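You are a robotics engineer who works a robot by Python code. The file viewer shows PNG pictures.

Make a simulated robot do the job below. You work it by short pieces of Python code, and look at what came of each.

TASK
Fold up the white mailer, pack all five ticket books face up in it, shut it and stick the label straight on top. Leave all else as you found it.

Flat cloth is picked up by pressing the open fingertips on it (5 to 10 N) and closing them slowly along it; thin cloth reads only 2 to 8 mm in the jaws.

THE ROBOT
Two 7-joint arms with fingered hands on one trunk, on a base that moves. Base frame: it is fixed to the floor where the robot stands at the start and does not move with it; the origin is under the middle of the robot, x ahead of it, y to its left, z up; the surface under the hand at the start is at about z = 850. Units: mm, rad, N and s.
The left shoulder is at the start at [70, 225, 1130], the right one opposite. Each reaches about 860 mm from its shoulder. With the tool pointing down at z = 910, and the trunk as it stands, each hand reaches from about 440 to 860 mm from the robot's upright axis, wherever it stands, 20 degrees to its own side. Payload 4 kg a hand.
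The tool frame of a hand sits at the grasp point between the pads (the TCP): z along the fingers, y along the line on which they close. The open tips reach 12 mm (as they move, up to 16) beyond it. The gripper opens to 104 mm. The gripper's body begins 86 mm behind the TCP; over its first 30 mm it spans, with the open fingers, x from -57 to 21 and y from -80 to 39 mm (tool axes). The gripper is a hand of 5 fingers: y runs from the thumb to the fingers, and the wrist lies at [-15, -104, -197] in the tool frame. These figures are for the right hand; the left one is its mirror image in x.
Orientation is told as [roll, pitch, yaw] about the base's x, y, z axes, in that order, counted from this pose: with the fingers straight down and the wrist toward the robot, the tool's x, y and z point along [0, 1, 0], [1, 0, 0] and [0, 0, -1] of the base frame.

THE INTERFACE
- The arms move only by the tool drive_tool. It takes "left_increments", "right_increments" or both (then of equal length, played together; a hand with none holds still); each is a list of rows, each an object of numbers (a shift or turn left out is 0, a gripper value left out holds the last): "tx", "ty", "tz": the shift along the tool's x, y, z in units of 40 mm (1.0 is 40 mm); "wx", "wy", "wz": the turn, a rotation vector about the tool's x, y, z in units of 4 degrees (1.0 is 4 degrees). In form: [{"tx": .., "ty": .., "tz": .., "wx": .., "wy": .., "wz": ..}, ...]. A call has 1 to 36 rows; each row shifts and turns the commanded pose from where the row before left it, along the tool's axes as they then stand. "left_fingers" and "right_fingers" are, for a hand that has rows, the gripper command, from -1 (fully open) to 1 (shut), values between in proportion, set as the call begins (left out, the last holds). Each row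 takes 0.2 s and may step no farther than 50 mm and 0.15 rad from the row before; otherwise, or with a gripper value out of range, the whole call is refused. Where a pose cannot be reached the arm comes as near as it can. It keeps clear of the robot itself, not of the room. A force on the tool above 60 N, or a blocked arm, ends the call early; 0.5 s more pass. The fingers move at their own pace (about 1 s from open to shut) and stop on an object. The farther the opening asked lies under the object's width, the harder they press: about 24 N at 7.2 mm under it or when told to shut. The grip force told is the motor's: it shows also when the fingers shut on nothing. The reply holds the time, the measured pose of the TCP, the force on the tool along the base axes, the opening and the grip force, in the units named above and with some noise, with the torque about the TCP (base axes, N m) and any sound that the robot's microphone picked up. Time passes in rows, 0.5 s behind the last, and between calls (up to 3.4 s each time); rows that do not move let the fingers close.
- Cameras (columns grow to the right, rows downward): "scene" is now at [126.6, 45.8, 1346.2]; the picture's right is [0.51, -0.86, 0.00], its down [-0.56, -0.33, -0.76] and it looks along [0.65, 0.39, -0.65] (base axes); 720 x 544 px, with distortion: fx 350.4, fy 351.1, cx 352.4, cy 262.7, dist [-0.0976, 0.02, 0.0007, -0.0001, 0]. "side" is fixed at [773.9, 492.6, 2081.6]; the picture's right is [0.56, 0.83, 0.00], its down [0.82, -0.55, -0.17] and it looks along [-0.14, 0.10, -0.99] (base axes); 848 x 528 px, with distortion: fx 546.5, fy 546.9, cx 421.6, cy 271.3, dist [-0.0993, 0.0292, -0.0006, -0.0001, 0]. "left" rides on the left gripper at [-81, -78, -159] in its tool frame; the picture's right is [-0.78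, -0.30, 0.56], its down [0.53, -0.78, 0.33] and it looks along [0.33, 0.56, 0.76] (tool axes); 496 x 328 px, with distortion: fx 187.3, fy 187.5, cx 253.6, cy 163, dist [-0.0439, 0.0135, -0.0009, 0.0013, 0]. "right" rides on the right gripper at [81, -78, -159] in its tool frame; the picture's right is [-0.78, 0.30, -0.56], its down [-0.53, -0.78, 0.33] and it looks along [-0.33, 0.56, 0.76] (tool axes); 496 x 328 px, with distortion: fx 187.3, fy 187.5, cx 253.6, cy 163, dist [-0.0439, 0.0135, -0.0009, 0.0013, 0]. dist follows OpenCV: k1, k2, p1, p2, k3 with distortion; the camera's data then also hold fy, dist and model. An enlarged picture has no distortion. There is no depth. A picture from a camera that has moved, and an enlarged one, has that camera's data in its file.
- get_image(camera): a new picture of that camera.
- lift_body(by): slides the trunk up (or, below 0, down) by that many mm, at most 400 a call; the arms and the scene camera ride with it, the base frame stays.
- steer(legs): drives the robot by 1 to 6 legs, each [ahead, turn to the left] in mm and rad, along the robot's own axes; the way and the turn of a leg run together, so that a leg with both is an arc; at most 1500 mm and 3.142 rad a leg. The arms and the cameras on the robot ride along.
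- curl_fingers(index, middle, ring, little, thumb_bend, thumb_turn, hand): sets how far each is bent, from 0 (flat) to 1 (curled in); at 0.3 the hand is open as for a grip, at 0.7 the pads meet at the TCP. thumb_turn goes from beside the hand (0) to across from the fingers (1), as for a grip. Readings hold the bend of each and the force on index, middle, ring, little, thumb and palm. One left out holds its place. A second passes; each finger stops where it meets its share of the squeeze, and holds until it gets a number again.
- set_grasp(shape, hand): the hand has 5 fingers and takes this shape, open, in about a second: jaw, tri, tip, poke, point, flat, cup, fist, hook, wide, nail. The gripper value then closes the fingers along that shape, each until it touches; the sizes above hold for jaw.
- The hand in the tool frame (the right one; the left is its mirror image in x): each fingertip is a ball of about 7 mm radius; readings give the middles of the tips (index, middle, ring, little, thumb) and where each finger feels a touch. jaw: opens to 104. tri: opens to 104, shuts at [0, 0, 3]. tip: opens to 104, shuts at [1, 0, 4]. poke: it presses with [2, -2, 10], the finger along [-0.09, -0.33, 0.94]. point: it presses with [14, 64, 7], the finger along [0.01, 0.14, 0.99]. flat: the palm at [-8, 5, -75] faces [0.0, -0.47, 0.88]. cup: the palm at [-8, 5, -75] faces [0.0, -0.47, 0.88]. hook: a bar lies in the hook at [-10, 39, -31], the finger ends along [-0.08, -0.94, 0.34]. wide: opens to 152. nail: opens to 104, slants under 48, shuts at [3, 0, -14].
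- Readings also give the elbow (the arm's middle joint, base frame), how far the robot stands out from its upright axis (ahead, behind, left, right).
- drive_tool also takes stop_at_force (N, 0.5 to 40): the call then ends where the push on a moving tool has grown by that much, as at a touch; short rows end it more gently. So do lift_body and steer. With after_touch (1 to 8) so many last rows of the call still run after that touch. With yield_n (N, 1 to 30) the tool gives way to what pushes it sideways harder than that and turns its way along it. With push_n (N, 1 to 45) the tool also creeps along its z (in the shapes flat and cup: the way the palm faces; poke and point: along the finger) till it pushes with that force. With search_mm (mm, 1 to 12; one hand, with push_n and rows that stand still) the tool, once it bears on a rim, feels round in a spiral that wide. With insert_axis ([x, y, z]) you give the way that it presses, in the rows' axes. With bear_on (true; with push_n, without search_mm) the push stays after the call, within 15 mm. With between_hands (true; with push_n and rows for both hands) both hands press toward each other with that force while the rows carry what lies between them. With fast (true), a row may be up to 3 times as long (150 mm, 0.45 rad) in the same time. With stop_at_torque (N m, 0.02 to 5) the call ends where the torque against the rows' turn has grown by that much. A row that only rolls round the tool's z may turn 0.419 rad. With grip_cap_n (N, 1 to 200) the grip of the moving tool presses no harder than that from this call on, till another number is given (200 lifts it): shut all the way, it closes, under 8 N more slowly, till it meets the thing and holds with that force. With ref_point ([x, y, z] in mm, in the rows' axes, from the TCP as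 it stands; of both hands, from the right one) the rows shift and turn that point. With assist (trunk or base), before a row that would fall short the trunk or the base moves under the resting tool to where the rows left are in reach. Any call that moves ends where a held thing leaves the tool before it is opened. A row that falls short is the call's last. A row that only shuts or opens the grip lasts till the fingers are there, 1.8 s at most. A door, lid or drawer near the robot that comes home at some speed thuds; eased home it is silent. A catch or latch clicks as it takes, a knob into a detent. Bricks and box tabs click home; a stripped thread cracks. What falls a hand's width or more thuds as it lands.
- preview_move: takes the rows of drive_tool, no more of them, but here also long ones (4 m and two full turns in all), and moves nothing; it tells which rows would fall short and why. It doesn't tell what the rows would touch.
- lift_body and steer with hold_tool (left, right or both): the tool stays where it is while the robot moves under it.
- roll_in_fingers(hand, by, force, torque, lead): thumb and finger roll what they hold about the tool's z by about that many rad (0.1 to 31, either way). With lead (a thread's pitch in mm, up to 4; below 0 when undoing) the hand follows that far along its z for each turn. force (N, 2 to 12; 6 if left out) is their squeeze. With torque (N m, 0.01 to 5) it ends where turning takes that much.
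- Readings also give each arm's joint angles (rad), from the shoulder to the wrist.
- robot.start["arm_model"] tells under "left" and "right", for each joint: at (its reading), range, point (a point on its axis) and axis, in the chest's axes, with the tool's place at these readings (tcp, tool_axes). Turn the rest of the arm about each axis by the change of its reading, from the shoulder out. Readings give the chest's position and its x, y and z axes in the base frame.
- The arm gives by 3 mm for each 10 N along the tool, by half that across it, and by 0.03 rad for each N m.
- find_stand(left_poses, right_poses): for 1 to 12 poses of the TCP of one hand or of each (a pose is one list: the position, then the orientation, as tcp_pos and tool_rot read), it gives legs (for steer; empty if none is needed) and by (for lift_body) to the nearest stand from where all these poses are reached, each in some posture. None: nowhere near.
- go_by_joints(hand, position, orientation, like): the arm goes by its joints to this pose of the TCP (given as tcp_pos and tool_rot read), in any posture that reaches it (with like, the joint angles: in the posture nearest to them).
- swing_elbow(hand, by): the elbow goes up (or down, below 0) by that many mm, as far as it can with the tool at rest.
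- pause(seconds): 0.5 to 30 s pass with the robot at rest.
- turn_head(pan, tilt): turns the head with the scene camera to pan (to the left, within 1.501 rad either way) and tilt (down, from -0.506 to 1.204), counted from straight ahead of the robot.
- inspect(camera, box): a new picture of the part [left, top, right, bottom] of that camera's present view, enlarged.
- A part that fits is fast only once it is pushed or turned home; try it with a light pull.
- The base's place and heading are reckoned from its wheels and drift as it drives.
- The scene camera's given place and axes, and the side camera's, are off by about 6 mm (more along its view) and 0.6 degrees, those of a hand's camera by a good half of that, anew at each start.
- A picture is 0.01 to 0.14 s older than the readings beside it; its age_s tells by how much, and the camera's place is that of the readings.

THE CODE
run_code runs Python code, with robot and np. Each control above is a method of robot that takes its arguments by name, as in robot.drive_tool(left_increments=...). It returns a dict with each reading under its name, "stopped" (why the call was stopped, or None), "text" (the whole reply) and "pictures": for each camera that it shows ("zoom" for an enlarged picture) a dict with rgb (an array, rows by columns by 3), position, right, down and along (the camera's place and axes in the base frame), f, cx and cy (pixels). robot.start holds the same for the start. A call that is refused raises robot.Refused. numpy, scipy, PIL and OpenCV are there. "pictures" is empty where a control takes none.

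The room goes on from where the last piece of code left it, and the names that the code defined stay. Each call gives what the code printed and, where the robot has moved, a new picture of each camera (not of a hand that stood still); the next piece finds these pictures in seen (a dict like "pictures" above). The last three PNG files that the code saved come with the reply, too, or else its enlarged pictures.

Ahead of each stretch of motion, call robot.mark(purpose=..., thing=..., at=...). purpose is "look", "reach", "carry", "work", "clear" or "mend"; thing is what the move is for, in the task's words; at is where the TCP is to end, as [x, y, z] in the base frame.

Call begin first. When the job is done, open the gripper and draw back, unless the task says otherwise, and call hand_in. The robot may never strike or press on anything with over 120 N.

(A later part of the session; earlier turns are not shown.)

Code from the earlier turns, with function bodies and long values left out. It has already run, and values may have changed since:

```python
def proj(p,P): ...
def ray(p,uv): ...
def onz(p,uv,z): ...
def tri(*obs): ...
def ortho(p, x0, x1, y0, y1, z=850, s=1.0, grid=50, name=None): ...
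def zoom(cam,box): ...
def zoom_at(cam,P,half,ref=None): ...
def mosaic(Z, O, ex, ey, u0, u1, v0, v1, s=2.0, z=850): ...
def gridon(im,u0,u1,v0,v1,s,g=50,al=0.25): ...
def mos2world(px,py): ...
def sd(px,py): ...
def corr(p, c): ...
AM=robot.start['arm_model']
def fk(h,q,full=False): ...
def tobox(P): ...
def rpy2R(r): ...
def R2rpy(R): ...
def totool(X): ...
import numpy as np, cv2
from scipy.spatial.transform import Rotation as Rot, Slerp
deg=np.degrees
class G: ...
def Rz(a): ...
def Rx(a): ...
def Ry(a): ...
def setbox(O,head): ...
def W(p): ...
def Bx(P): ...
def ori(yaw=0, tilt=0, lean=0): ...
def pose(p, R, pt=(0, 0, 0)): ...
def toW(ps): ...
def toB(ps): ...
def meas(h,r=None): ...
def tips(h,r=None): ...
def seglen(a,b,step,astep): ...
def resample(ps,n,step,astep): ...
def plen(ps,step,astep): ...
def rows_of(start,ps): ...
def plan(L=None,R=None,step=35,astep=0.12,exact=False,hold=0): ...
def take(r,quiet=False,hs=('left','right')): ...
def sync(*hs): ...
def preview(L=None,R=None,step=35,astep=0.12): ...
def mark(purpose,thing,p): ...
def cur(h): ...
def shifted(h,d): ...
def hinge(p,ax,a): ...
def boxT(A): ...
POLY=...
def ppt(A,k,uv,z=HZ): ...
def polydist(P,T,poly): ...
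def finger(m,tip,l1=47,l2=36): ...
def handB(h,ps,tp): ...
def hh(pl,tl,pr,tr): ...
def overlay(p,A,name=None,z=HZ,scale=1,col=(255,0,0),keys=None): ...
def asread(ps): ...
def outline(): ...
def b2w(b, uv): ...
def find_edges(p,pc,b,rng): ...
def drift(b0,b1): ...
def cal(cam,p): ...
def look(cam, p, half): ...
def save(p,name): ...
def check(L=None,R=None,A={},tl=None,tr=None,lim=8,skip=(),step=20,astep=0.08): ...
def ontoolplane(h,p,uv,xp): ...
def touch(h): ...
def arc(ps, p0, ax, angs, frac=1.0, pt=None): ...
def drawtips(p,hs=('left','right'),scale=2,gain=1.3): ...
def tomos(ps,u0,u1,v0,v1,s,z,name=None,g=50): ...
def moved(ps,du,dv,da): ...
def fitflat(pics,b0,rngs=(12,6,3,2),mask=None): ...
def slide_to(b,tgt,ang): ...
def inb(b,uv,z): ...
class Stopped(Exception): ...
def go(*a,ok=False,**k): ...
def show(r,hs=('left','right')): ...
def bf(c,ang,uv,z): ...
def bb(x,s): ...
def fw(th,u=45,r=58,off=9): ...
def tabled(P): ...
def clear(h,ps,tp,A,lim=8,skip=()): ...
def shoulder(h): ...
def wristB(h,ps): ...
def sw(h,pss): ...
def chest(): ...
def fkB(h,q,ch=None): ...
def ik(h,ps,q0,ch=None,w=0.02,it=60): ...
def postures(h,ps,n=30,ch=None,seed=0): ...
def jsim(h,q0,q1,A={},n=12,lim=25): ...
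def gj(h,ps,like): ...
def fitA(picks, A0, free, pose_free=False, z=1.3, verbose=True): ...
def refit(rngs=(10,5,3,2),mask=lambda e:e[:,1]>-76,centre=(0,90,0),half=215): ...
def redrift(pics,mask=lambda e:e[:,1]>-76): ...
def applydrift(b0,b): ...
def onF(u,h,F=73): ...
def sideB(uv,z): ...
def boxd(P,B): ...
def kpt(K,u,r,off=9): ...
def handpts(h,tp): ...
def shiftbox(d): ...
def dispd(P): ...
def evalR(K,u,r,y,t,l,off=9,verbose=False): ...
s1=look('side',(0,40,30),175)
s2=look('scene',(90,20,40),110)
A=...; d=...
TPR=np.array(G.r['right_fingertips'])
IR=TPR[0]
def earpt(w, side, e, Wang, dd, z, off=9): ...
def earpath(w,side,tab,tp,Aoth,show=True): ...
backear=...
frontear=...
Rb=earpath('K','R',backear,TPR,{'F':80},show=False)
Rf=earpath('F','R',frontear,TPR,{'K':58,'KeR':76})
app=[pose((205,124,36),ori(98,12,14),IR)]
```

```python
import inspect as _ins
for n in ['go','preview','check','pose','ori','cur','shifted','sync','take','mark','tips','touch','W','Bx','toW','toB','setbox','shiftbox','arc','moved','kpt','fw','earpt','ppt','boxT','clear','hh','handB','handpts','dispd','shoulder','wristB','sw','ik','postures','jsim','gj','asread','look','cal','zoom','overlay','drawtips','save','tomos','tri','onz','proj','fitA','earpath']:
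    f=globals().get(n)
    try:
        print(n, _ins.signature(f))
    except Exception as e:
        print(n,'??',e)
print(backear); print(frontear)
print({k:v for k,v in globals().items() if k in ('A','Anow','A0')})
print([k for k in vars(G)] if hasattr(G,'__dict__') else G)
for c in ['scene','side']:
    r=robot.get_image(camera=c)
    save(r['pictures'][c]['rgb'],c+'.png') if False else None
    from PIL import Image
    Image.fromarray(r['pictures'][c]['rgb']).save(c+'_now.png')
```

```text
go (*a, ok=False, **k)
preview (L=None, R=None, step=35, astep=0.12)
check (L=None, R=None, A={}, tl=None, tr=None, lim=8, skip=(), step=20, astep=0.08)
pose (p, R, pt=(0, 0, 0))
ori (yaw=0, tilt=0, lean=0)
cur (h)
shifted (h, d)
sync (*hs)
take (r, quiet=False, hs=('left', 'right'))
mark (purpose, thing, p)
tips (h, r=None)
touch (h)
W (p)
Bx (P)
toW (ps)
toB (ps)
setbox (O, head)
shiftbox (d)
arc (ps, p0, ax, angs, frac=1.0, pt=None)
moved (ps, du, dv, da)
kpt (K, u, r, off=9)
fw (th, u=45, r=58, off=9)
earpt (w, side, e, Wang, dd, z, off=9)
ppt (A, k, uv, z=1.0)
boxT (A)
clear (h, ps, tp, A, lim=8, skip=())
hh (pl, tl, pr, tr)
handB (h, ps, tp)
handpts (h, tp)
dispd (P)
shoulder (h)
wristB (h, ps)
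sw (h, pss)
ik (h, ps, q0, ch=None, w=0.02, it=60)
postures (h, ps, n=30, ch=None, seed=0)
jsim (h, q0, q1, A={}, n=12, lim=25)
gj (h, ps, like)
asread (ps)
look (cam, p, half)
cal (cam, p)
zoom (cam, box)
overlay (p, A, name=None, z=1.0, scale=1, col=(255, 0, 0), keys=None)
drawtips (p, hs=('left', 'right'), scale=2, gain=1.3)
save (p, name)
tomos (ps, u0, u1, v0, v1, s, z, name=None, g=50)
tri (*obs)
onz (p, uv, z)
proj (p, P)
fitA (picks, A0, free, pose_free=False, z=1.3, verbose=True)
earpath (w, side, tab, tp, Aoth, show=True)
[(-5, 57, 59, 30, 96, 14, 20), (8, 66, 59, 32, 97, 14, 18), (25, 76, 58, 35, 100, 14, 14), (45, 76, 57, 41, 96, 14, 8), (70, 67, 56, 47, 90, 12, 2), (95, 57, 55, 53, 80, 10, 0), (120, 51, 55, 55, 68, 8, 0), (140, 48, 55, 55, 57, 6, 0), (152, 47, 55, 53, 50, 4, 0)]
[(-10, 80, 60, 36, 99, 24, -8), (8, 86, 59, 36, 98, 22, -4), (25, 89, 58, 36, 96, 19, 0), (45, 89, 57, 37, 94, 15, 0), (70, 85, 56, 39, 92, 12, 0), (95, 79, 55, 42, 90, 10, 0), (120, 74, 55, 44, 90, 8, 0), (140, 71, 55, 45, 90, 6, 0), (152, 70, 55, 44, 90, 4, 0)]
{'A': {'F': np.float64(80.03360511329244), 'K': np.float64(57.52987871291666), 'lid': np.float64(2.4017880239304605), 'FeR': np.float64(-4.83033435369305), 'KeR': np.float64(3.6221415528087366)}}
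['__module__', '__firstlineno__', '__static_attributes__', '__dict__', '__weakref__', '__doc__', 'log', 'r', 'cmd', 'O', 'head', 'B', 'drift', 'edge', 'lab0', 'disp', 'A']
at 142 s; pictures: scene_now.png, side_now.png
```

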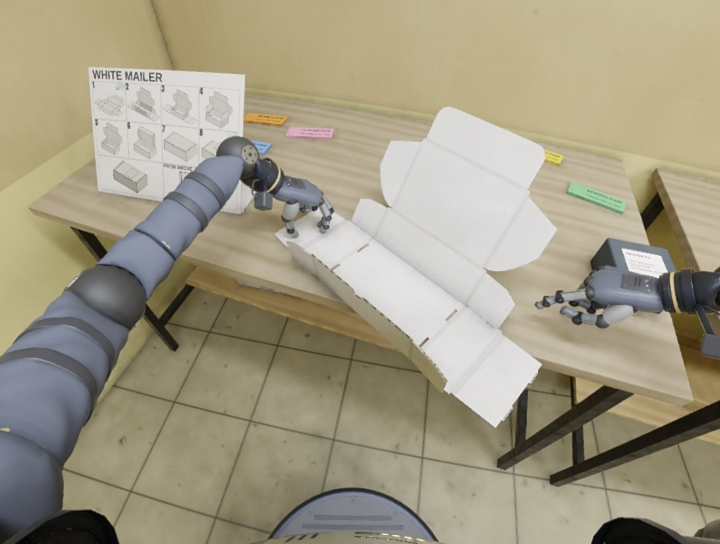

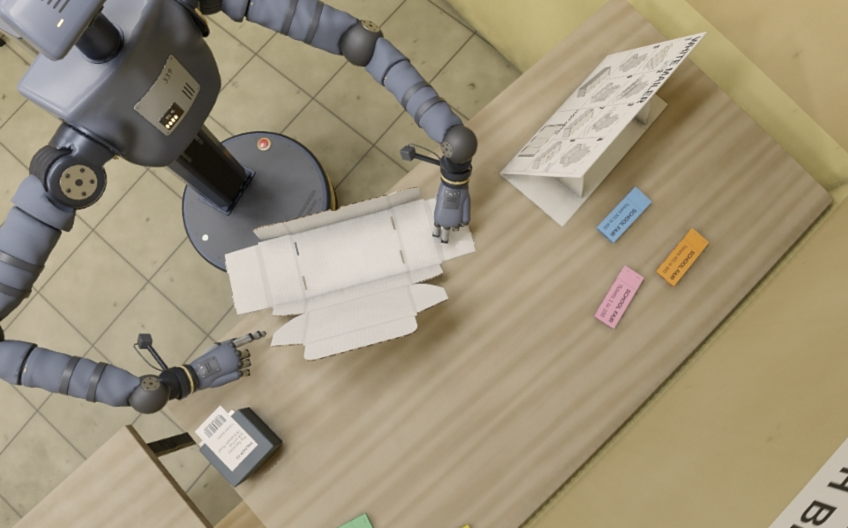

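```python
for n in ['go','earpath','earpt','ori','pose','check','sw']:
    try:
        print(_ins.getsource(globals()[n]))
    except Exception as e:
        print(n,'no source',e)
print(G.O,G.head,G.edge,G.disp)
print(G.cmd)
for h in ['left','right']:
    print(h,cur(h))
print(POLY.keys())
print(G.r['text'] if 'text' in G.r else G.r.keys())
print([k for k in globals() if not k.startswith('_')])
```

```text
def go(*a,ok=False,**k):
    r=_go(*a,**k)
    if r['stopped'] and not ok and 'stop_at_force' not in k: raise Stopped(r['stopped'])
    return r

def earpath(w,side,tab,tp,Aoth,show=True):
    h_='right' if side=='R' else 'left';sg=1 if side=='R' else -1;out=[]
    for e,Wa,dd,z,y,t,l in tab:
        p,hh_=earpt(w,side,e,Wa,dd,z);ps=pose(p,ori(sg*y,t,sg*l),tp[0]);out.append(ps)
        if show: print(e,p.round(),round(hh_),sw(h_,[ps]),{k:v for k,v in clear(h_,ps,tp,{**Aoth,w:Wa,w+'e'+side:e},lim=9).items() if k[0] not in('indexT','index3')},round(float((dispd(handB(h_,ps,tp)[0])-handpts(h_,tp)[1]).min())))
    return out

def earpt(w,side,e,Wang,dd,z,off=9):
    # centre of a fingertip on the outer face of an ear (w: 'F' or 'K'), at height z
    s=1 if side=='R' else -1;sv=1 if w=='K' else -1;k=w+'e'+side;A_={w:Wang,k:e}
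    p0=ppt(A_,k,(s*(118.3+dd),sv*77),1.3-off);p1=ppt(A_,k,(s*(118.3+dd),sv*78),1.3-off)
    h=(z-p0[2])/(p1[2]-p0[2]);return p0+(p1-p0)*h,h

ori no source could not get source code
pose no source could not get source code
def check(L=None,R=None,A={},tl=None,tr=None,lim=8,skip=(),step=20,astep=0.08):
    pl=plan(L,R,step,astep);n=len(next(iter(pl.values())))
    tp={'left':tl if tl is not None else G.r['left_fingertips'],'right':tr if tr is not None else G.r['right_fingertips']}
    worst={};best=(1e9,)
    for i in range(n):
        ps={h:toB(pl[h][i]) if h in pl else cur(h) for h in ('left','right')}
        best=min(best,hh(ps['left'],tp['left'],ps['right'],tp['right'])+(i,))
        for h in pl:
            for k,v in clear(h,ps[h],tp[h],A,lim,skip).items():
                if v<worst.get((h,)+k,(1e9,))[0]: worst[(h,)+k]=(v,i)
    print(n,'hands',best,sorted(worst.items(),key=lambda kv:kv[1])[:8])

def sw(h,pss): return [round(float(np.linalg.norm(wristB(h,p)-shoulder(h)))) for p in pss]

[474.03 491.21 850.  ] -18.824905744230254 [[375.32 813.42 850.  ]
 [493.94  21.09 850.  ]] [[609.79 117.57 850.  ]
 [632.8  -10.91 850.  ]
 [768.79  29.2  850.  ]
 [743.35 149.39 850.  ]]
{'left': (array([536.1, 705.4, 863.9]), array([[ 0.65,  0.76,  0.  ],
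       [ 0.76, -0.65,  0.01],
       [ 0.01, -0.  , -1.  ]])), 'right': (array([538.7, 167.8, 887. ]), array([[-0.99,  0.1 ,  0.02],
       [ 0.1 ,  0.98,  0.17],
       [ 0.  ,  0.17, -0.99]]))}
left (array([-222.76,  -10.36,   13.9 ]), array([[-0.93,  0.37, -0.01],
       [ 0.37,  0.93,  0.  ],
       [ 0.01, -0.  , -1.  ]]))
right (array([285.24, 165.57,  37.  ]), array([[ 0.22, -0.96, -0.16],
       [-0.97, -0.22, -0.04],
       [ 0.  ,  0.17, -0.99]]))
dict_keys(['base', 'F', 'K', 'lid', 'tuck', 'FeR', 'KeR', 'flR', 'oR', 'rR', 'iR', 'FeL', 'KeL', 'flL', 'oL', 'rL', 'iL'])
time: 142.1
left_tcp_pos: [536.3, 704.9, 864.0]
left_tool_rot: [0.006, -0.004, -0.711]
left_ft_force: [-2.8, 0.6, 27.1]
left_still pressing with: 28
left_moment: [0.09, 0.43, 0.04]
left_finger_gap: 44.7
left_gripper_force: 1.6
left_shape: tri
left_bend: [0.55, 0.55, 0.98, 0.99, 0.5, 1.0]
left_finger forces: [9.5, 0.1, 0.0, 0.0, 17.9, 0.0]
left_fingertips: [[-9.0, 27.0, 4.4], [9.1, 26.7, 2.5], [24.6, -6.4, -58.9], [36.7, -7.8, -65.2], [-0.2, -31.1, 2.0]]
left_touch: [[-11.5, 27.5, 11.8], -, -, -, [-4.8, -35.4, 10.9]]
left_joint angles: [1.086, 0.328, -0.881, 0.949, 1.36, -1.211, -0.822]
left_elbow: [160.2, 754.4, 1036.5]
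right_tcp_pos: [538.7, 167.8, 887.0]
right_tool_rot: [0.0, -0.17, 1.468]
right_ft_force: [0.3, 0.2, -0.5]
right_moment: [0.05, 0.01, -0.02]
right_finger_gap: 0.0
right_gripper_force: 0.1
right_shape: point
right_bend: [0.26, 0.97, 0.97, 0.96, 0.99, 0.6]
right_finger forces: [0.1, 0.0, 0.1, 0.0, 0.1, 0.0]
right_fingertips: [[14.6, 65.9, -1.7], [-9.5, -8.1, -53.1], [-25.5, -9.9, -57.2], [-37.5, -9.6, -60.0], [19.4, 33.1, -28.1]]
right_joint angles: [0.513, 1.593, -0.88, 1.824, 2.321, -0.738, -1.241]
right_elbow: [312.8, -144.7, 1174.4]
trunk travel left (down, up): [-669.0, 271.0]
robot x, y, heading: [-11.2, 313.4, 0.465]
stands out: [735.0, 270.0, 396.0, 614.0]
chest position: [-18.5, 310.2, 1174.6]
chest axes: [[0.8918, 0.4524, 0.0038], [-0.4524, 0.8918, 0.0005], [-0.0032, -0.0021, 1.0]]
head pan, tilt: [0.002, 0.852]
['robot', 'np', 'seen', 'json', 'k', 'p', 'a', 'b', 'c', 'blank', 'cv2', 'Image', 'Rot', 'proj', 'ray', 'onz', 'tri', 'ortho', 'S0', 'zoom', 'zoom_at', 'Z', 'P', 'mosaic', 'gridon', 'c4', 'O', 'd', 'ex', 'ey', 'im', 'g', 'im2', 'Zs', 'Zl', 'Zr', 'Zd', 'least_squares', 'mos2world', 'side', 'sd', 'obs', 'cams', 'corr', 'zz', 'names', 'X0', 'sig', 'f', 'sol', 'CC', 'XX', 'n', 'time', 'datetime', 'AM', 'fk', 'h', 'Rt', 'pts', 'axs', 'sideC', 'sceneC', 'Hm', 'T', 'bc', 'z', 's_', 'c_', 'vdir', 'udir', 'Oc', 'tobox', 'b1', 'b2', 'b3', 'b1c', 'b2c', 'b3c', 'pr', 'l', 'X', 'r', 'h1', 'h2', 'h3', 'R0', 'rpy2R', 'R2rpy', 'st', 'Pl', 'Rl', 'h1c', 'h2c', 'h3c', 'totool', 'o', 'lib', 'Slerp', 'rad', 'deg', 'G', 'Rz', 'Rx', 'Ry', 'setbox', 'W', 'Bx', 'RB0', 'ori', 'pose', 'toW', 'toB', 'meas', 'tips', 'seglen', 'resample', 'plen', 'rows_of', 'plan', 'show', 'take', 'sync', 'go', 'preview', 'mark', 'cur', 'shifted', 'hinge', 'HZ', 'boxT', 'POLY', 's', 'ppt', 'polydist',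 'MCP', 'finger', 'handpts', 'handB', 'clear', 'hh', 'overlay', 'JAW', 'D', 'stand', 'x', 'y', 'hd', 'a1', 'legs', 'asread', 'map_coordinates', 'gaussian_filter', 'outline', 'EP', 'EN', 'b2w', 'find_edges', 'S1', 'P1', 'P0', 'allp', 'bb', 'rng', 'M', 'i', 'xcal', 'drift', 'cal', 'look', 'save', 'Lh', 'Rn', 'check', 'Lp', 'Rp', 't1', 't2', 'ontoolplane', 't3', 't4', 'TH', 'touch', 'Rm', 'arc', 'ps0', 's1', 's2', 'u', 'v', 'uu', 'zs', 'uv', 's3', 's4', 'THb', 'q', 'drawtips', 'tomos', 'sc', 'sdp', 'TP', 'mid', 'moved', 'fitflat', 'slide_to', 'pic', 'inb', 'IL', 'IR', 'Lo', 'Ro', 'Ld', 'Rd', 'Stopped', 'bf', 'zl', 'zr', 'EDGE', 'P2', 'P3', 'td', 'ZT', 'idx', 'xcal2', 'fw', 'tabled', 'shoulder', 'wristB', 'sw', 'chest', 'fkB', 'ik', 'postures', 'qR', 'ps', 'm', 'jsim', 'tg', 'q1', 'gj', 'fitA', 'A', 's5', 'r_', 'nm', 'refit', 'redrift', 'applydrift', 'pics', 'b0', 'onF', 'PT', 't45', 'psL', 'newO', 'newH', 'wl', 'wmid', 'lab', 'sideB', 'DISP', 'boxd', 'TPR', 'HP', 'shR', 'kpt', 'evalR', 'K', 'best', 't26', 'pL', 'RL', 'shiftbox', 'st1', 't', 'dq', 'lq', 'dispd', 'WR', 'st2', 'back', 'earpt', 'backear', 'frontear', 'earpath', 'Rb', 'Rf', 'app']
at 142 s; pictures: none, as the robot has not moved
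```

```python
z1=robot.inspect(camera='scene',box=[85,60,255,215])['pictures']['zoom']
Image.fromarray(z1['rgb']).save('card.png')
TPRn=np.array(G.r['right_fingertips'])
Rb=earpath('K','R',backear,TPRn,A)
Rf=earpath('F','R',frontear,TPRn,A)
print(shoulder('right'),shoulder('left'),sw('left',[cur('left')]))
for k in POLY: print(k,np.round(POLY[k],1).tolist())
```

```text
-5 [176. 112.  30.] 44 [462] {('index2', 'KeR'): -2.5, ('index1', 'KeR'): 5.7} 21
8 [178.  91.  32.] 34 [438] {('index2', 'KeR'): 1.0, ('index1', 'KeR'): 4.8} 42
25 [175.  68.  35.] 31 [413] {('index2', 'KeR'): 4.1} 65
45 [165.  52.  41.] 33 [363] {('index2', 'KeR'): 4.6} 106
70 [146.  43.  47.] 29 [315] {('index2', 'KeR'): 4.7} 149
95 [122.  45.  53.] 26 [283] {('index2', 'KeR'): 6.3} 183
120 [98. 54. 55.] 27 [272] {('index2', 'KeR'): 8.6} 202
140 [82. 69. 55.] 35 [277] {} 211
152 [74. 80. 53.] 40 [288] {} 215
-10 [ 176. -102.   36.] 39 [224] {('index2', 'FeR'): -6.6, ('index1', 'FeR'): 1.4} 278
8 [178. -80.  36.] 35 [240] {('index2', 'FeR'): -1.9, ('index1', 'FeR'): 2.3} 250
25 [175. -61.  36.] 35 [251] {('index2', 'FeR'): 0.9, ('index1', 'FeR'): 5.2} 228
45 [165. -43.  37.] 35 [252] {('index2', 'FeR'): 3.3} 219
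70 [146. -30.  39.] 34 [257] {('index2', 'FeR'): 5.0} 214
95 [122. -28.  42.] 31 [259] {('index2', 'FeR'): 6.0} 222
120 [ 98. -35.  44.] 30 [264] {('index2', 'FeR'): 6.5} 236
140 [ 82. -48.  45.] 32 [266] {('index2', 'FeR'): 6.4} 255
152 [ 74. -57.  44.] 34 [267] {('index2', 'FeR'): 6.0} 269
[ 437.22 -197.81  324.75] [ 123.06 -520.    324.98] [588]
base [[-120.6, -77.0], [120.6, -77.0], [120.6, 77.0], [-120.6, 77.0]]
F [[-118.3, -77.0], [118.3, -77.0], [118.3, -154.0], [-118.3, -154.0]]
K [[-118.3, 77.0], [118.3, 77.0], [118.3, 154.5], [-118.3, 154.5]]
lid [[-110.6, 154.5], [110.6, 154.5], [110.6, 306.3], [-110.6, 306.3]]
tuck [[-105.5, 306.3], [105.5, 306.3], [105.5, 356.0], [99.0, 371.0], [85.0, 377.0], [-85.0, 377.0], [-99.0, 371.0], [-105.5, 356.0]]
FeR [[118.3, -80.5], [187.0, -80.5], [191.0, -85.0], [191.0, -136.7], [166.5, -149.3], [118.3, -152.0]]
KeR [[118.3, 80.5], [187.0, 80.5], [191.0, 85.0], [191.0, 136.7], [166.5, 149.3], [118.3, 152.0]]
flR [[110.6, 158.0], [122.0, 159.0], [133.0, 165.0], [145.0, 174.0], [156.0, 186.0], [167.0, 202.0], [177.7, 221.2], [177.7, 275.5], [110.6, 299.5]]
oR [[120.6, -78.6], [199.0, -78.6], [199.0, 78.6], [120.6, 78.6]]
rR [[199.0, -74.8], [205.5, -74.8], [205.5, 74.8], [199.0, 74.8]]
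iR [[205.5, -74.5], [279.8, -72.0], [279.8, 72.0], [205.5, 74.5]]
FeL [[-118.3, -80.5], [-187.0, -80.5], [-191.0, -85.0], [-191.0, -136.7], [-166.5, -149.3], [-118.3, -152.0]]
KeL [[-118.3, 80.5], [-187.0, 80.5], [-191.0, 85.0], [-191.0, 136.7], [-166.5, 149.3], [-118.3, 152.0]]
flL [[-110.6, 158.0], [-122.0, 159.0], [-133.0, 165.0], [-145.0, 174.0], [-156.0, 186.0], [-167.0, 202.0], [-177.7, 221.2], [-177.7, 275.5], [-110.6, 299.5]]
oL [[-120.6, -78.6], [-199.0, -78.6], [-199.0, 78.6], [-120.6, 78.6]]
rL [[-199.0, -74.8], [-205.5, -74.8], [-205.5, 74.8], [-199.0, 74.8]]
iL [[-205.5, -74.5], [-279.8, -72.0], [-279.8, 72.0], [-205.5, 74.5]]
at 142 s; pictures: card.png
```

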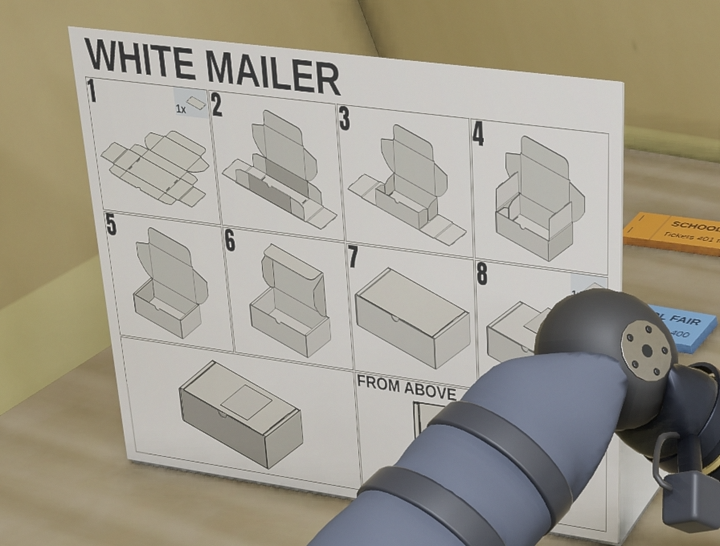

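```python
frontear=[(-12,80,61,40,96,38,-8),(8,86,59,40,96,31,-4),(25,89,58,40,96,25,0),(45,89,57,39,94,18,0),(70,85,56,39,92,13,0),(95,79,55,42,90,10,0),(120,74,55,44,90,8,0),(140,71,55,45,90,6,0),(152,70,55,44,90,4,0)]
Rf=earpath('F','R',frontear,TPRn,A)
app=[pose((205,124,36),ori(98,12,14),IR)]
mid=[pose((205,10,48),ori(94,18,0),IR),pose((212,-95,44),ori(97,36,-5),IR)]
print(IR, sw('right',mid))
preview(R=app+Rb+Rb[-2:2:-1]+mid+Rf)
check(R=app+Rb[:1],A=A)
```

```text
-12 [ 176. -105.   40.] 43 [263] {('index2', 'FeR'): -4.6, ('index1', 'FeR'): 7.1} 283
8 [178. -80.  40.] 39 [259] {('index2', 'FeR'): -1.0, ('index1', 'FeR'): 6.2} 254
25 [175. -61.  40.] 39 [264] {('index2', 'FeR'): 1.2, ('index1', 'FeR'): 7.7} 226
45 [165. -44.  39.] 37 [257] {('index2', 'FeR'): 3.7} 217
70 [146. -30.  39.] 34 [258] {('index2', 'FeR'): 5.1} 214
95 [122. -28.  42.] 31 [259] {('index2', 'FeR'): 6.0} 222
120 [ 98. -35.  44.] 30 [264] {('index2', 'FeR'): 6.5} 236
140 [ 82. -48.  45.] 32 [266] {('index2', 'FeR'): 6.4} 255
152 [ 74. -57.  44.] 34 [267] {('index2', 'FeR'): 6.0} 269
[14.6 65.9 -1.7] [291, 266]
33 rows: right hand would fall short: row 25, 26, 28 (row 25: joint 3, 5 at its end (1 is at the shoulder); short by 34.0 mm and 0.105 rad; another posture of the arm reaches the last pose; with assist the robot looks for a place from which the rows are in reach)
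right fingertips at the last pose, as now bent (base frame): [[398.0, 439.0, 894.0], [395.0, 358.0, 940.0], [409.0, 351.0, 945.0], [421.0, 346.0, 949.0], [383.0, 408.0, 917.0]]
5 hands (370.7, 'index1', 'indexT', 4) []
at 142 s; pictures: scene, side
```

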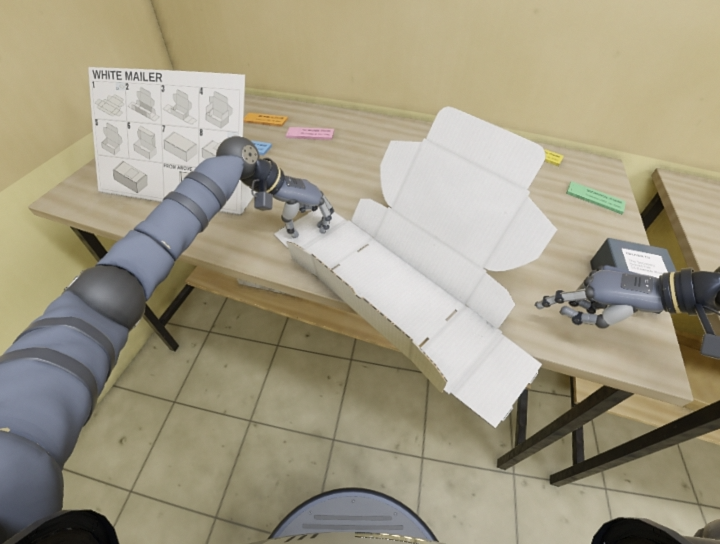

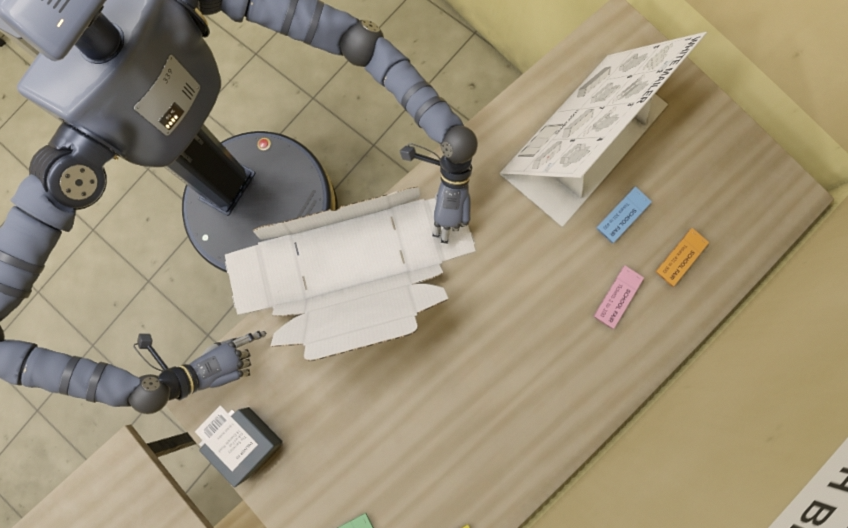

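```python
mark('work','mailer: right back ear',Rb[4][0])
r=go(R=app+Rb[:5],step=18)
print(tips('right')[0],touch('right'))
p=look('scene',(130,70,50),130);save(p,'a.png')
p=look('side',(130,70,50),130);save(p,'b.png')
```

```text
t 144.7 stopped: None
right tcp [209.99  56.87  30.9 ] F [ 1.35  0.99 -1.2 ] ff [1.0, 0.0, 0.0, 0.1, 0.0, 0.0] gap 0.0 err [ 0.36 -0.25 -0.24]
[149.9   42.88  43.16] ['right_touch: [[18.0, 68.0, 5.6], -, -, -, -]']
at 145 s; pictures: scene, right, side, a.png, b.png
```

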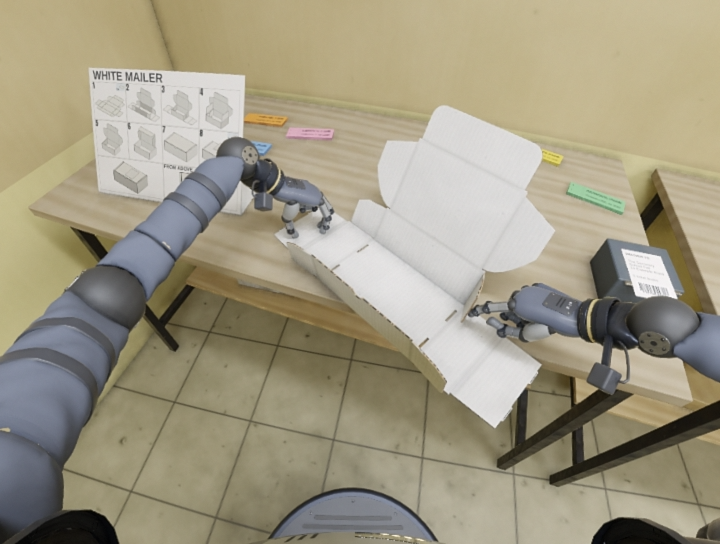

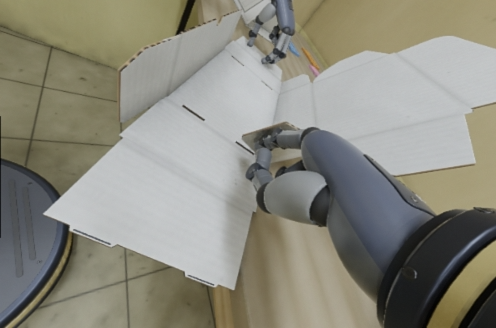

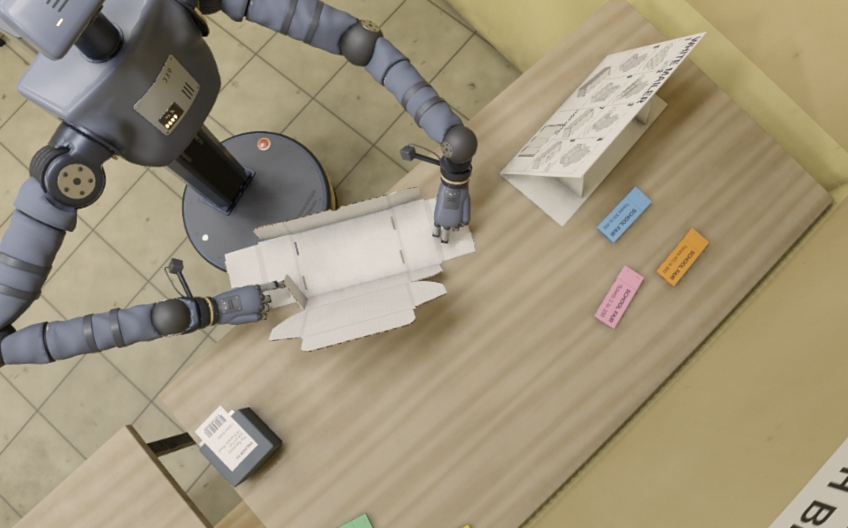

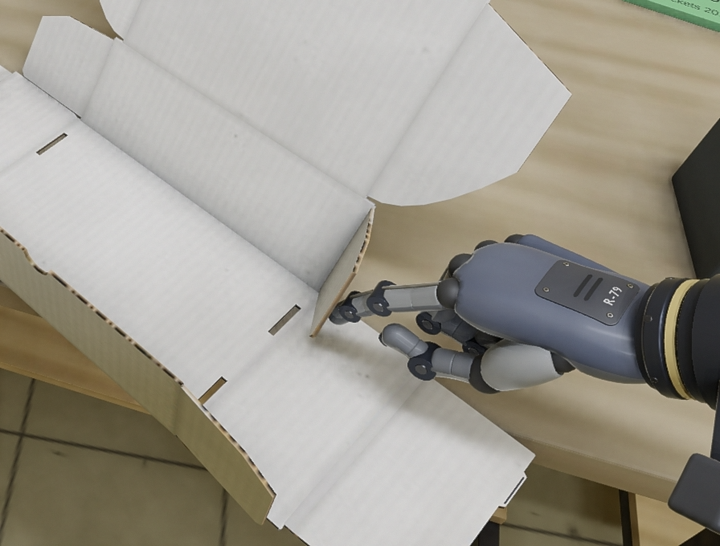

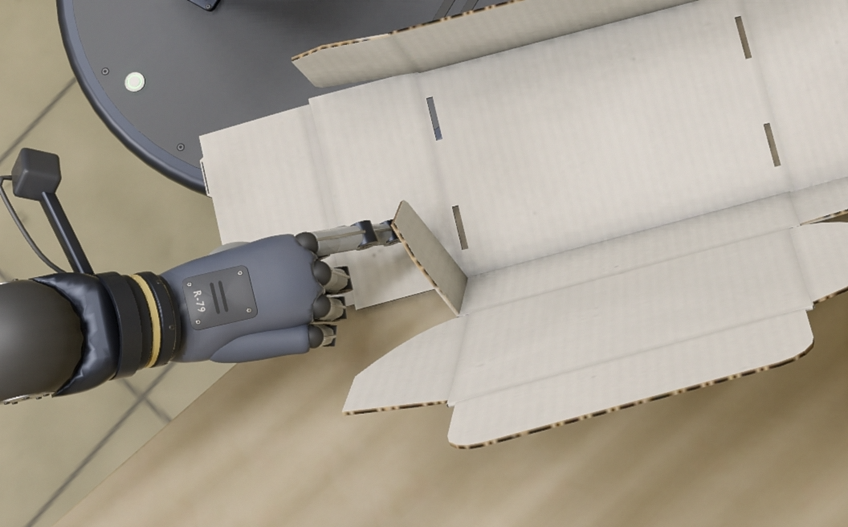

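```python
TPRn=np.array(G.r['right_fingertips']);print(TPRn[0])
Rb=earpath('K','R',backear,TPRn,A,show=False)
mark('work','mailer: right back ear',Rb[-1][0])
r=go(R=Rb[5:],step=18)
print(tips('right')[0],touch('right'))
pa=look('scene',(100,80,50),130);save(pa,'a.png')
pb=look('side',(100,80,50),130);save(pb,'b.png')
```

```text
[14.1 61.3  1.1]
t 146.7 stopped: None
right tcp [129.26  51.64  50.4 ] F [ 0.72  0.35 -0.1 ] ff [0.5, 0.1, 0.0, 0.1, 0.0, 0.0] gap 96.0 err [-0.53  0.52  0.58]
[73.3  81.77 54.93] ['right_touch: [[10.2, 68.4, 4.6], -, -, -, -]']
at 147 s; pictures: scene, right, side, a.png, b.png
```

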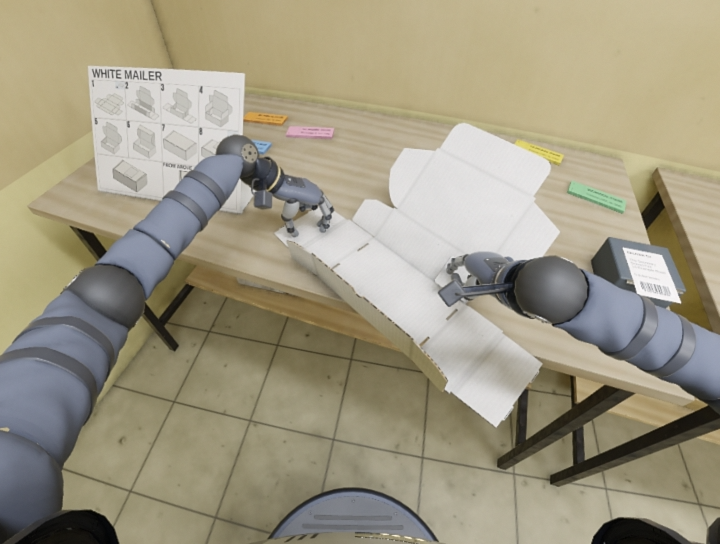

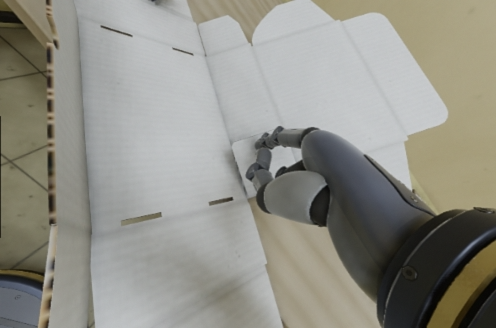

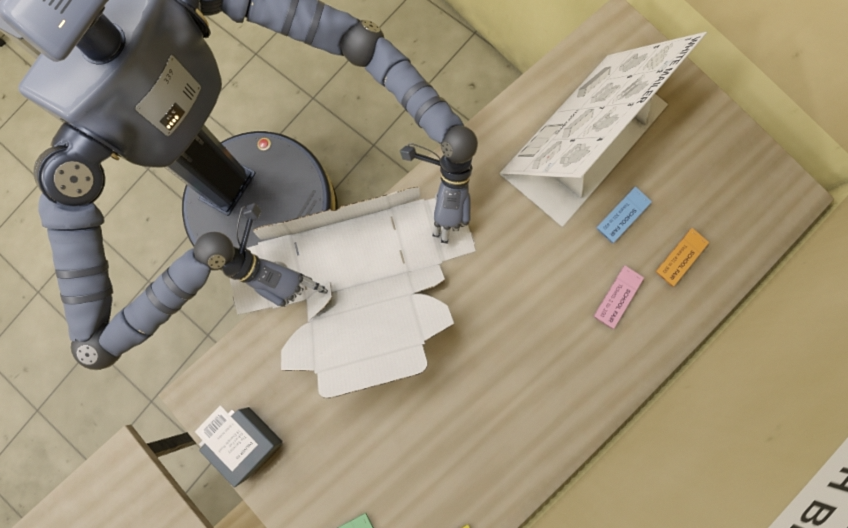

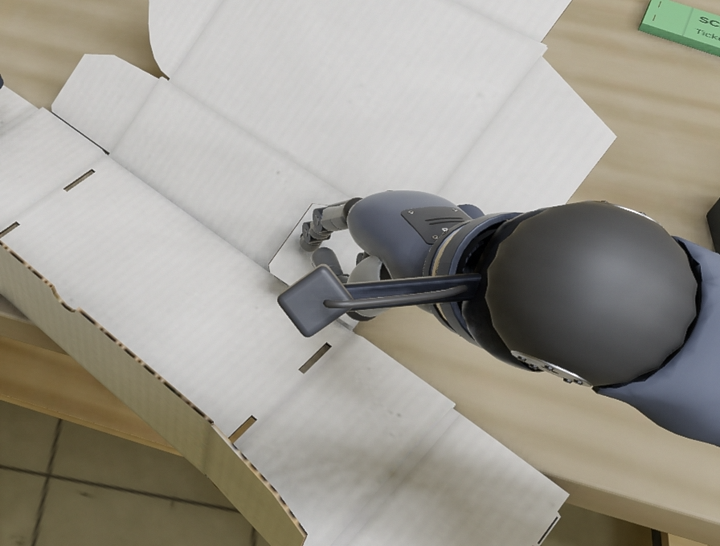

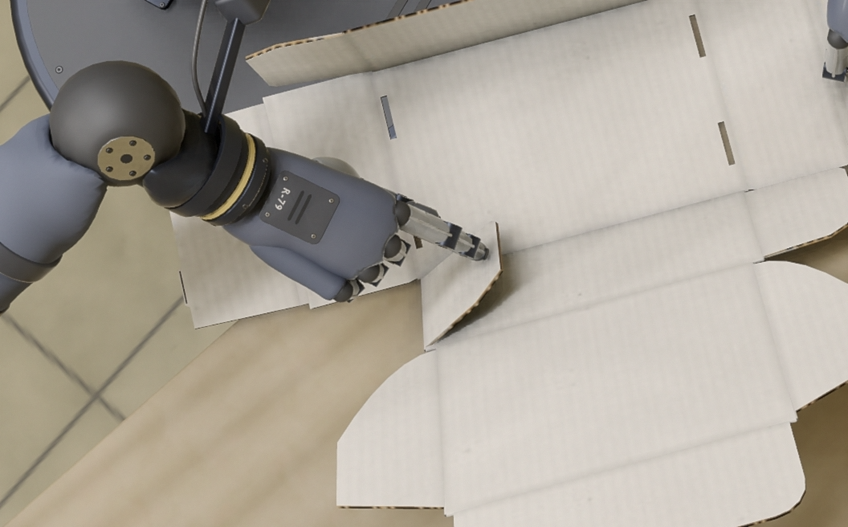

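```python
A1,d=fitA([(pb,'KeR',(191,85),(497,223)),(pb,'KeR',(191,136.7),(500,271)),(pb,'KeR',(118.3,152),(428,347)),(pb,'flR',(177.7,275.5),(337,506)),(pb,'flR',(177.7,221.2),(338,447)),(pa,'flR',(177.7,221.2),(616,137)),(pa,'KeR',(191,85),(270,268))],{**A,'K':40,'KeR':140},['K','KeR','lid'])
overlay(pb,A1,'b.png');overlay(pa,A1,'a.png')
```

```text
{'K': 43.4, 'KeR': 152.5, 'lid': 0.1} pose [0 0 0] res mm [ 0.4  2.2  3.4  5.1  6.3 64.6  2.7]
at 147 s; pictures: b.png, a.png
```

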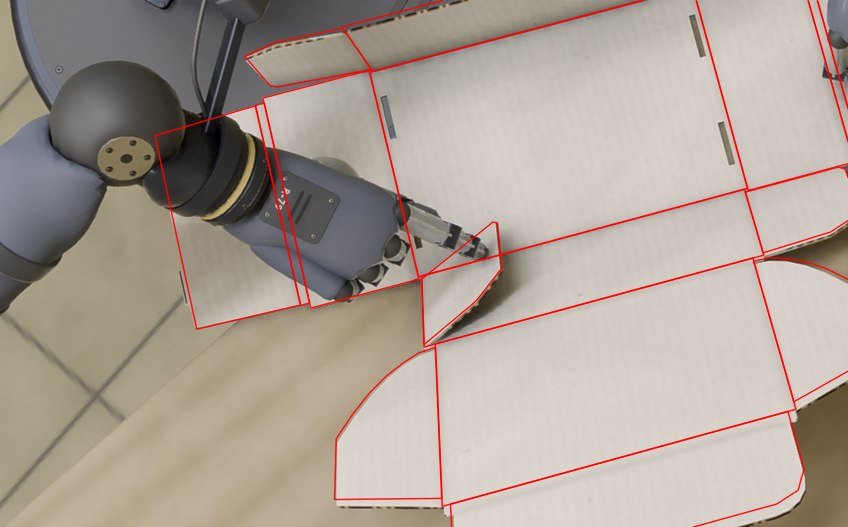

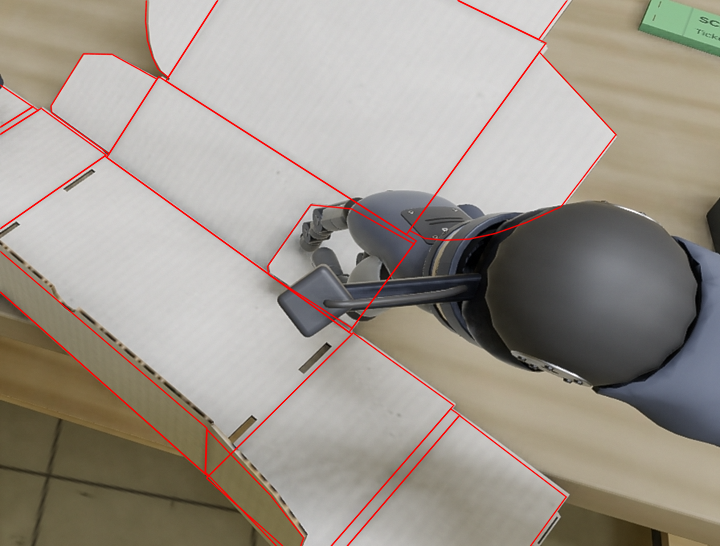

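```python
def track(h,pss,q0=None,dch=(0,0,0),show=False,step=30):
    c,Ax=chest();ch=(c+np.array(dch,float)@Ax,Ax);q=np.array(G.r[h+'_joint angles'] if q0 is None else q0,float);lo,hi=np.array(AM[h]['range']).T
    prev=fkB(h,q,ch)[0];out=[]
    for ps in pss:
        n=int(max(np.linalg.norm(ps[0]-prev[0])/step,Rot.from_matrix(ps[1]@prev[1].T).magnitude()/0.1))+1;we=0
        for t in np.linspace(0,1,n+1)[1:]:
            pi=(prev[0]+(ps[0]-prev[0])*t,Rot.from_rotvec(Rot.from_matrix(ps[1]@prev[1].T).as_rotvec()*t).as_matrix()@prev[1])
            q,e=ik(h,pi,q,ch);we=max(we,e)
        prev=ps;m=np.minimum(q-lo,hi-q);out.append((round(we*300),int(m.argmin())+1,round(float(m.min()),2)))
        if show: print(ps[0].round(),q.round(2),out[-1],'elb',fkB(h,q,ch)[1][3].round())
    return out,q
frontear=[(-10,80,61,38,98,24,-8),(8,86,59,37,97,22,-4),(25,89,58,37,96,19,0),(45,89,57,37,94,15,0),(70,85,56,39,92,12,0),(95,79,55,42,90,10,0),(120,74,55,44,90,8,0),(140,71,55,45,90,6,0),(152,70,55,44,90,4,0)]
Rf=earpath('F','R',frontear,TPRn,A,show=False)
mid=[pose((205,0,45),ori(94,16,0),IR),pose((212,-95,40),ori(99,24,-5),IR)]
WT=np.array([-11,84,-12.])
wingp=[pose((u,0,z),ori(90,t,0),WT) for u,z,t in [(290,-12,48),(258,-10,48),(250,50,42),(215,105,30),(160,135,15),(100,140,5),(60,110,0)]]
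for d in [(0,0,0),(0,0,80),(0,0,140),(-60,0,0),(-60,0,60),(-100,0,0)]:
    o,q=track('right',Rb[-2:2:-1]+mid+Rf+Rf[-2:2:-1]+[pose((300,-20,40),ori(90,35,0),IR)]+wingp,dch=d);print(d,o)
```

```text
(0, 0, 0) [(0, 4, 0.14), (0, 4, 0.12), (0, 4, 0.15), (0, 4, 0.26), (0, 4, 0.44), (0, 4, 0.14), (13, 4, 0.02), (26, 3, 0.02), (11, 3, 0.02), (0, 5, 0.02), (0, 5, 0.02), (0, 5, 0.02), (0, 5, 0.02), (0, 5, 0.02), (7, 2, 0.02), (20, 2, 0.02), (7, 2, 0.02), (0, 5, 0.08), (0, 4, 0.06), (0, 4, 0.05), (0, 4, 0.04), (0, 4, 0.29), (0, 4, 0.67), (0, 4, 0.63), (0, 4, 0.35), (0, 4, 0.05), (24, 4, 0.02), (16, 4, 0.02), (0, 4, 0.14)]
(0, 0, 80) [(0, 4, 0.26), (0, 4, 0.25), (0, 4, 0.29), (0, 4, 0.4), (0, 4, 0.58), (0, 4, 0.3), (0, 4, 0.19), (0, 4, 0.15), (0, 4, 0.19), (0, 4, 0.22), (0, 5, 0.02), (0, 5, 0.03), (8, 3, 0.02), (19, 3, 0.02), (30, 3, 0.02), (41, 3, 0.02), (30, 3, 0.02), (19, 3, 0.02), (8, 3, 0.02), (0, 3, 0.02), (0, 3, 0.11), (0, 3, 0.23), (0, 3, 0.16), (0, 3, 0.18), (0, 3, 0.12), (0, 3, 0.24), (0, 5, 0.02), (0, 5, 0.02), (17, 2, 0.02)]
(0, 0, 140) [(0, 4, 0.39), (0, 4, 0.38), (0, 4, 0.43), (0, 4, 0.54), (0, 3, 0.03), (0, 4, 0.46), (0, 4, 0.38), (0, 4, 0.34), (0, 4, 0.37), (0, 4, 0.4), (0, 5, 0.33), (0, 5, 0.03), (0, 5, 0.03), (0, 5, 0.02), (5, 3, 0.02), (17, 3, 0.02), (5, 3, 0.02), (0, 3, 0.02), (0, 3, 0.04), (0, 3, 0.08), (0, 3, 0.17), (0, 3, 0.18), (0, 3, 0.24), (0, 3, 0.25), (0, 3, 0.19), (0, 3, 0.2), (0, 5, 0.02), (45, 3, 0.02), (57, 3, 0.02)]
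(-60, 0, 0) [(0, 4, 0.35), (0, 4, 0.32), (0, 4, 0.34), (0, 4, 0.45), (0, 4, 0.62), (0, 4, 0.29), (0, 4, 0.08), (0, 4, 0.04), (0, 4, 0.11), (0, 4, 0.18), (0, 4, 0.2), (0, 4, 0.23), (0, 4, 0.25), (0, 4, 0.28), (0, 4, 0.29), (0, 4, 0.3), (0, 4, 0.29), (0, 4, 0.28), (0, 4, 0.25), (0, 4, 0.23), (0, 4, 0.2), (0, 4, 0.35), (0, 3, 0.59), (0, 3, 0.62), (0, 4, 0.42), (0, 4, 0.17), (0, 4, 0.1), (0, 4, 0.22), (0, 4, 0.35)]
(-60, 0, 60) [(0, 4, 0.42), (0, 4, 0.4), (0, 4, 0.43), (0, 4, 0.54), (0, 4, 0.72), (0, 4, 0.4), (0, 4, 0.23), (0, 4, 0.19), (0, 4, 0.25), (0, 4, 0.3), (0, 4, 0.31), (0, 4, 0.33), (0, 4, 0.35), (0, 4, 0.37), (0, 4, 0.38), (0, 4, 0.38), (0, 4, 0.38), (0, 4, 0.37), (0, 4, 0.35), (0, 4, 0.33), (0, 4, 0.31), (0, 1, 0.17), (0, 1, 0.7), (0, 1, 0.78), (0, 1, 0.56), (0, 1, 0.07), (0, 4, 0.16), (0, 4, 0.25), (0, 1, 0.14)]
(-100, 0, 0) [(0, 4, 0.49), (0, 4, 0.46), (0, 4, 0.48), (0, 4, 0.58), (0, 4, 0.77), (0, 4, 0.4), (0, 4, 0.17), (0, 4, 0.14), (0, 4, 0.22), (0, 4, 0.29), (0, 4, 0.32), (0, 4, 0.36), (0, 4, 0.39), (0, 4, 0.42), (0, 4, 0.43), (0, 4, 0.44), (0, 4, 0.43), (0, 4, 0.42), (0, 4, 0.39), (0, 4, 0.36), (0, 4, 0.32), (17, 3, 0.02), (120, 3, 0.02), (132, 3, 0.02), (111, 3, 0.02), (45, 5, 0.05), (0, 4, 0.22), (0, 4, 0.36), (0, 4, 0.5)]
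at 147 s; pictures: none, as the robot has not moved
```

```python
def standch(ahead,turn,up=0):
    c,Ax=chest();hd=np.arctan2(Ax[0,1],Ax[0,0])
    d=np.array([ahead,0,0.]) if abs(turn)<1e-6 else ahead/turn*np.array([np.sin(turn),1-np.cos(turn),0])
    x,y,_=G.r['robot x, y, heading'];o=np.array([x,y,0.]);Rt=Rz(deg(turn))
    return o+Rz(deg(hd))@d+Rt@(c-o)+[0,0,up],Ax@Rt.T
def ikn(h,ps,q,ch,k=0.08):
    # one step of keeping off the joint limits, then solve
    lo,hi=np.array(AM[h]['range']).T;q,e=ik(h,ps,q,ch)
    for _ in range(2):
        p,R_,pts,axs=fk(h,q,True);J=np.r_[np.cross(axs,p-pts).T/300,axs.T];nv=np.linalg.svd(J)[2][-1]
        cost=lambda q:np.sum(1/(np.maximum(np.minimum(q-lo,hi-q),0)+0.15)**2)
        c=[cost(q+s*k*nv) for s in(-1,0,1)];s=int(np.argmin(c))-1
        if s==0: break
        q,e=ik(h,ps,q+s*k*nv,ch)
    return q,e
def track(h,pss,q0=None,ch=None,show=False,step=30):
    ch=ch or chest();q=np.array(G.r[h+'_joint angles'] if q0 is None else q0,float);lo,hi=np.array(AM[h]['range']).T
    prev=fkB(h,q,ch)[0];out=[]
    for ps in pss:
        n=int(max(np.linalg.norm(ps[0]-prev[0])/step,Rot.from_matrix(ps[1]@prev[1].T).magnitude()/0.1))+1;we=0
        for t in np.linspace(0,1,n+1)[1:]:
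            pi=(prev[0]+(ps[0]-prev[0])*t,Rot.from_rotvec(Rot.from_matrix(ps[1]@prev[1].T).as_rotvec()*t).as_matrix()@prev[1])
            q,e=ikn(h,pi,q,ch);we=max(we,e)
        prev=ps;m=np.minimum(q-lo,hi-q);out.append((round(we*300),int(m.argmin())+1,round(float(m.min()),2)))
        if show: print(ps[0].round(),q.round(2),out[-1],'elb',fkB(h,q,ch)[1][3].round())
    return out,q
Lpress=pose((-45,5,12),ori(-25,0,0));Lear=pose((-140,95,45),ori(0,0,-45))
for a_,t_,u_ in [(0,-0.25,0),(0,-0.35,0),(0,-0.35,40),(-40,-0.25,0),(-40,-0.35,40),(-70,0,40),(0,-0.5,0),(40,-0.5,30)]:
    ch=standch(a_,t_,u_)
    o,q=track('right',mid+Rf+Rf[-2:2:-1]+[pose((300,-20,40),ori(90,35,0),IR)]+wingp+[pose((118,-11,30),ori(90,0,0))],ch=ch)
    shL=Bx(ch[0]+np.array([70,225,0])@ch[1])
    print((a_,t_,u_),max(x[0] for x in o),[x[1:] for x in o if x[2]<0.25],'L',[round(np.linalg.norm(wristB('left',p)-shL)) for p in (Lpress,Lear,cur('left'))])
```

```text
(0, -0.25, 0) 0 [(4, 0.06), (4, 0.03), (4, 0.1), (4, 0.16), (4, 0.18), (4, 0.22), (4, 0.24), (4, 0.24), (4, 0.22), (4, 0.18), (5, 0.22), (4, 0.14), (4, 0.08), (4, 0.21)] L [447, 618, 534]
(0, -0.35, 0) 0 [(4, 0.11), (4, 0.09), (4, 0.16), (4, 0.23), (4, 0.2), (4, 0.15)] L [426, 599, 515]
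(0, -0.35, 40) 0 [(4, 0.21), (4, 0.18), (4, 0.24), (4, 0.19)] L [438, 610, 525]
(-40, -0.25, 0) 0 [(4, 0.16), (4, 0.13), (4, 0.21), (4, 0.21)] L [485, 657, 573]
(-40, -0.35, 40) 0 [] L [475, 647, 562]
(-70, 0, 40) 29 [(4, 0.19), (4, 0.16), (4, 0.22), (4, 0.16), (2, 0.04), (2, 0.02), (2, 0.02)] L [578, 750, 663]
(0, -0.5, 0) 0 [(4, 0.21), (4, 0.18)] L [395, 572, 490]
(40, -0.5, 30) 0 [(4, 0.17), (4, 0.14), (4, 0.21), (4, 0.24), (4, 0.16)] L [368, 543, 462]
at 147 s; pictures: none, as the robot has not moved
```

```python
A={'F':80,'K':57.5,'lid':2,'FeR':-5,'KeR':76}
sync('left')
Lp=[pose((-222,-10,42),ori(-22,0,0)),pose((-150,-6,46),ori(-22,0,0)),pose((-55,-4,34),ori(-22,0,0))]
Rp=[Rb[7],Rb[6],Rb[5],Rb[4],pose((170,20,47),ori(93,14,0),IR),pose((200,-30,45),ori(95,18,0),IR)]
check(L=Lp,A=A,lim=14)
preview(L=Lp,R=Rp)
```

```text
10 hands (102.5, 'index1', 'indexT', 9) []
9 rows: every row is in reach
left fingertips at the last pose, as now bent (base frame): [[502.0, 522.0, 862.0], [513.0, 536.0, 863.0], [499.0, 570.0, 925.0], [505.0, 579.0, 931.0], [464.0, 567.0, 864.0]]
right fingertips at the last pose, as now bent (base frame): [[383.0, 309.0, 893.0], [385.0, 222.0, 926.0], [398.0, 213.0, 930.0], [410.0, 209.0, 934.0], [369.0, 272.0, 909.0]]
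at 147 s; pictures: scene, side
```

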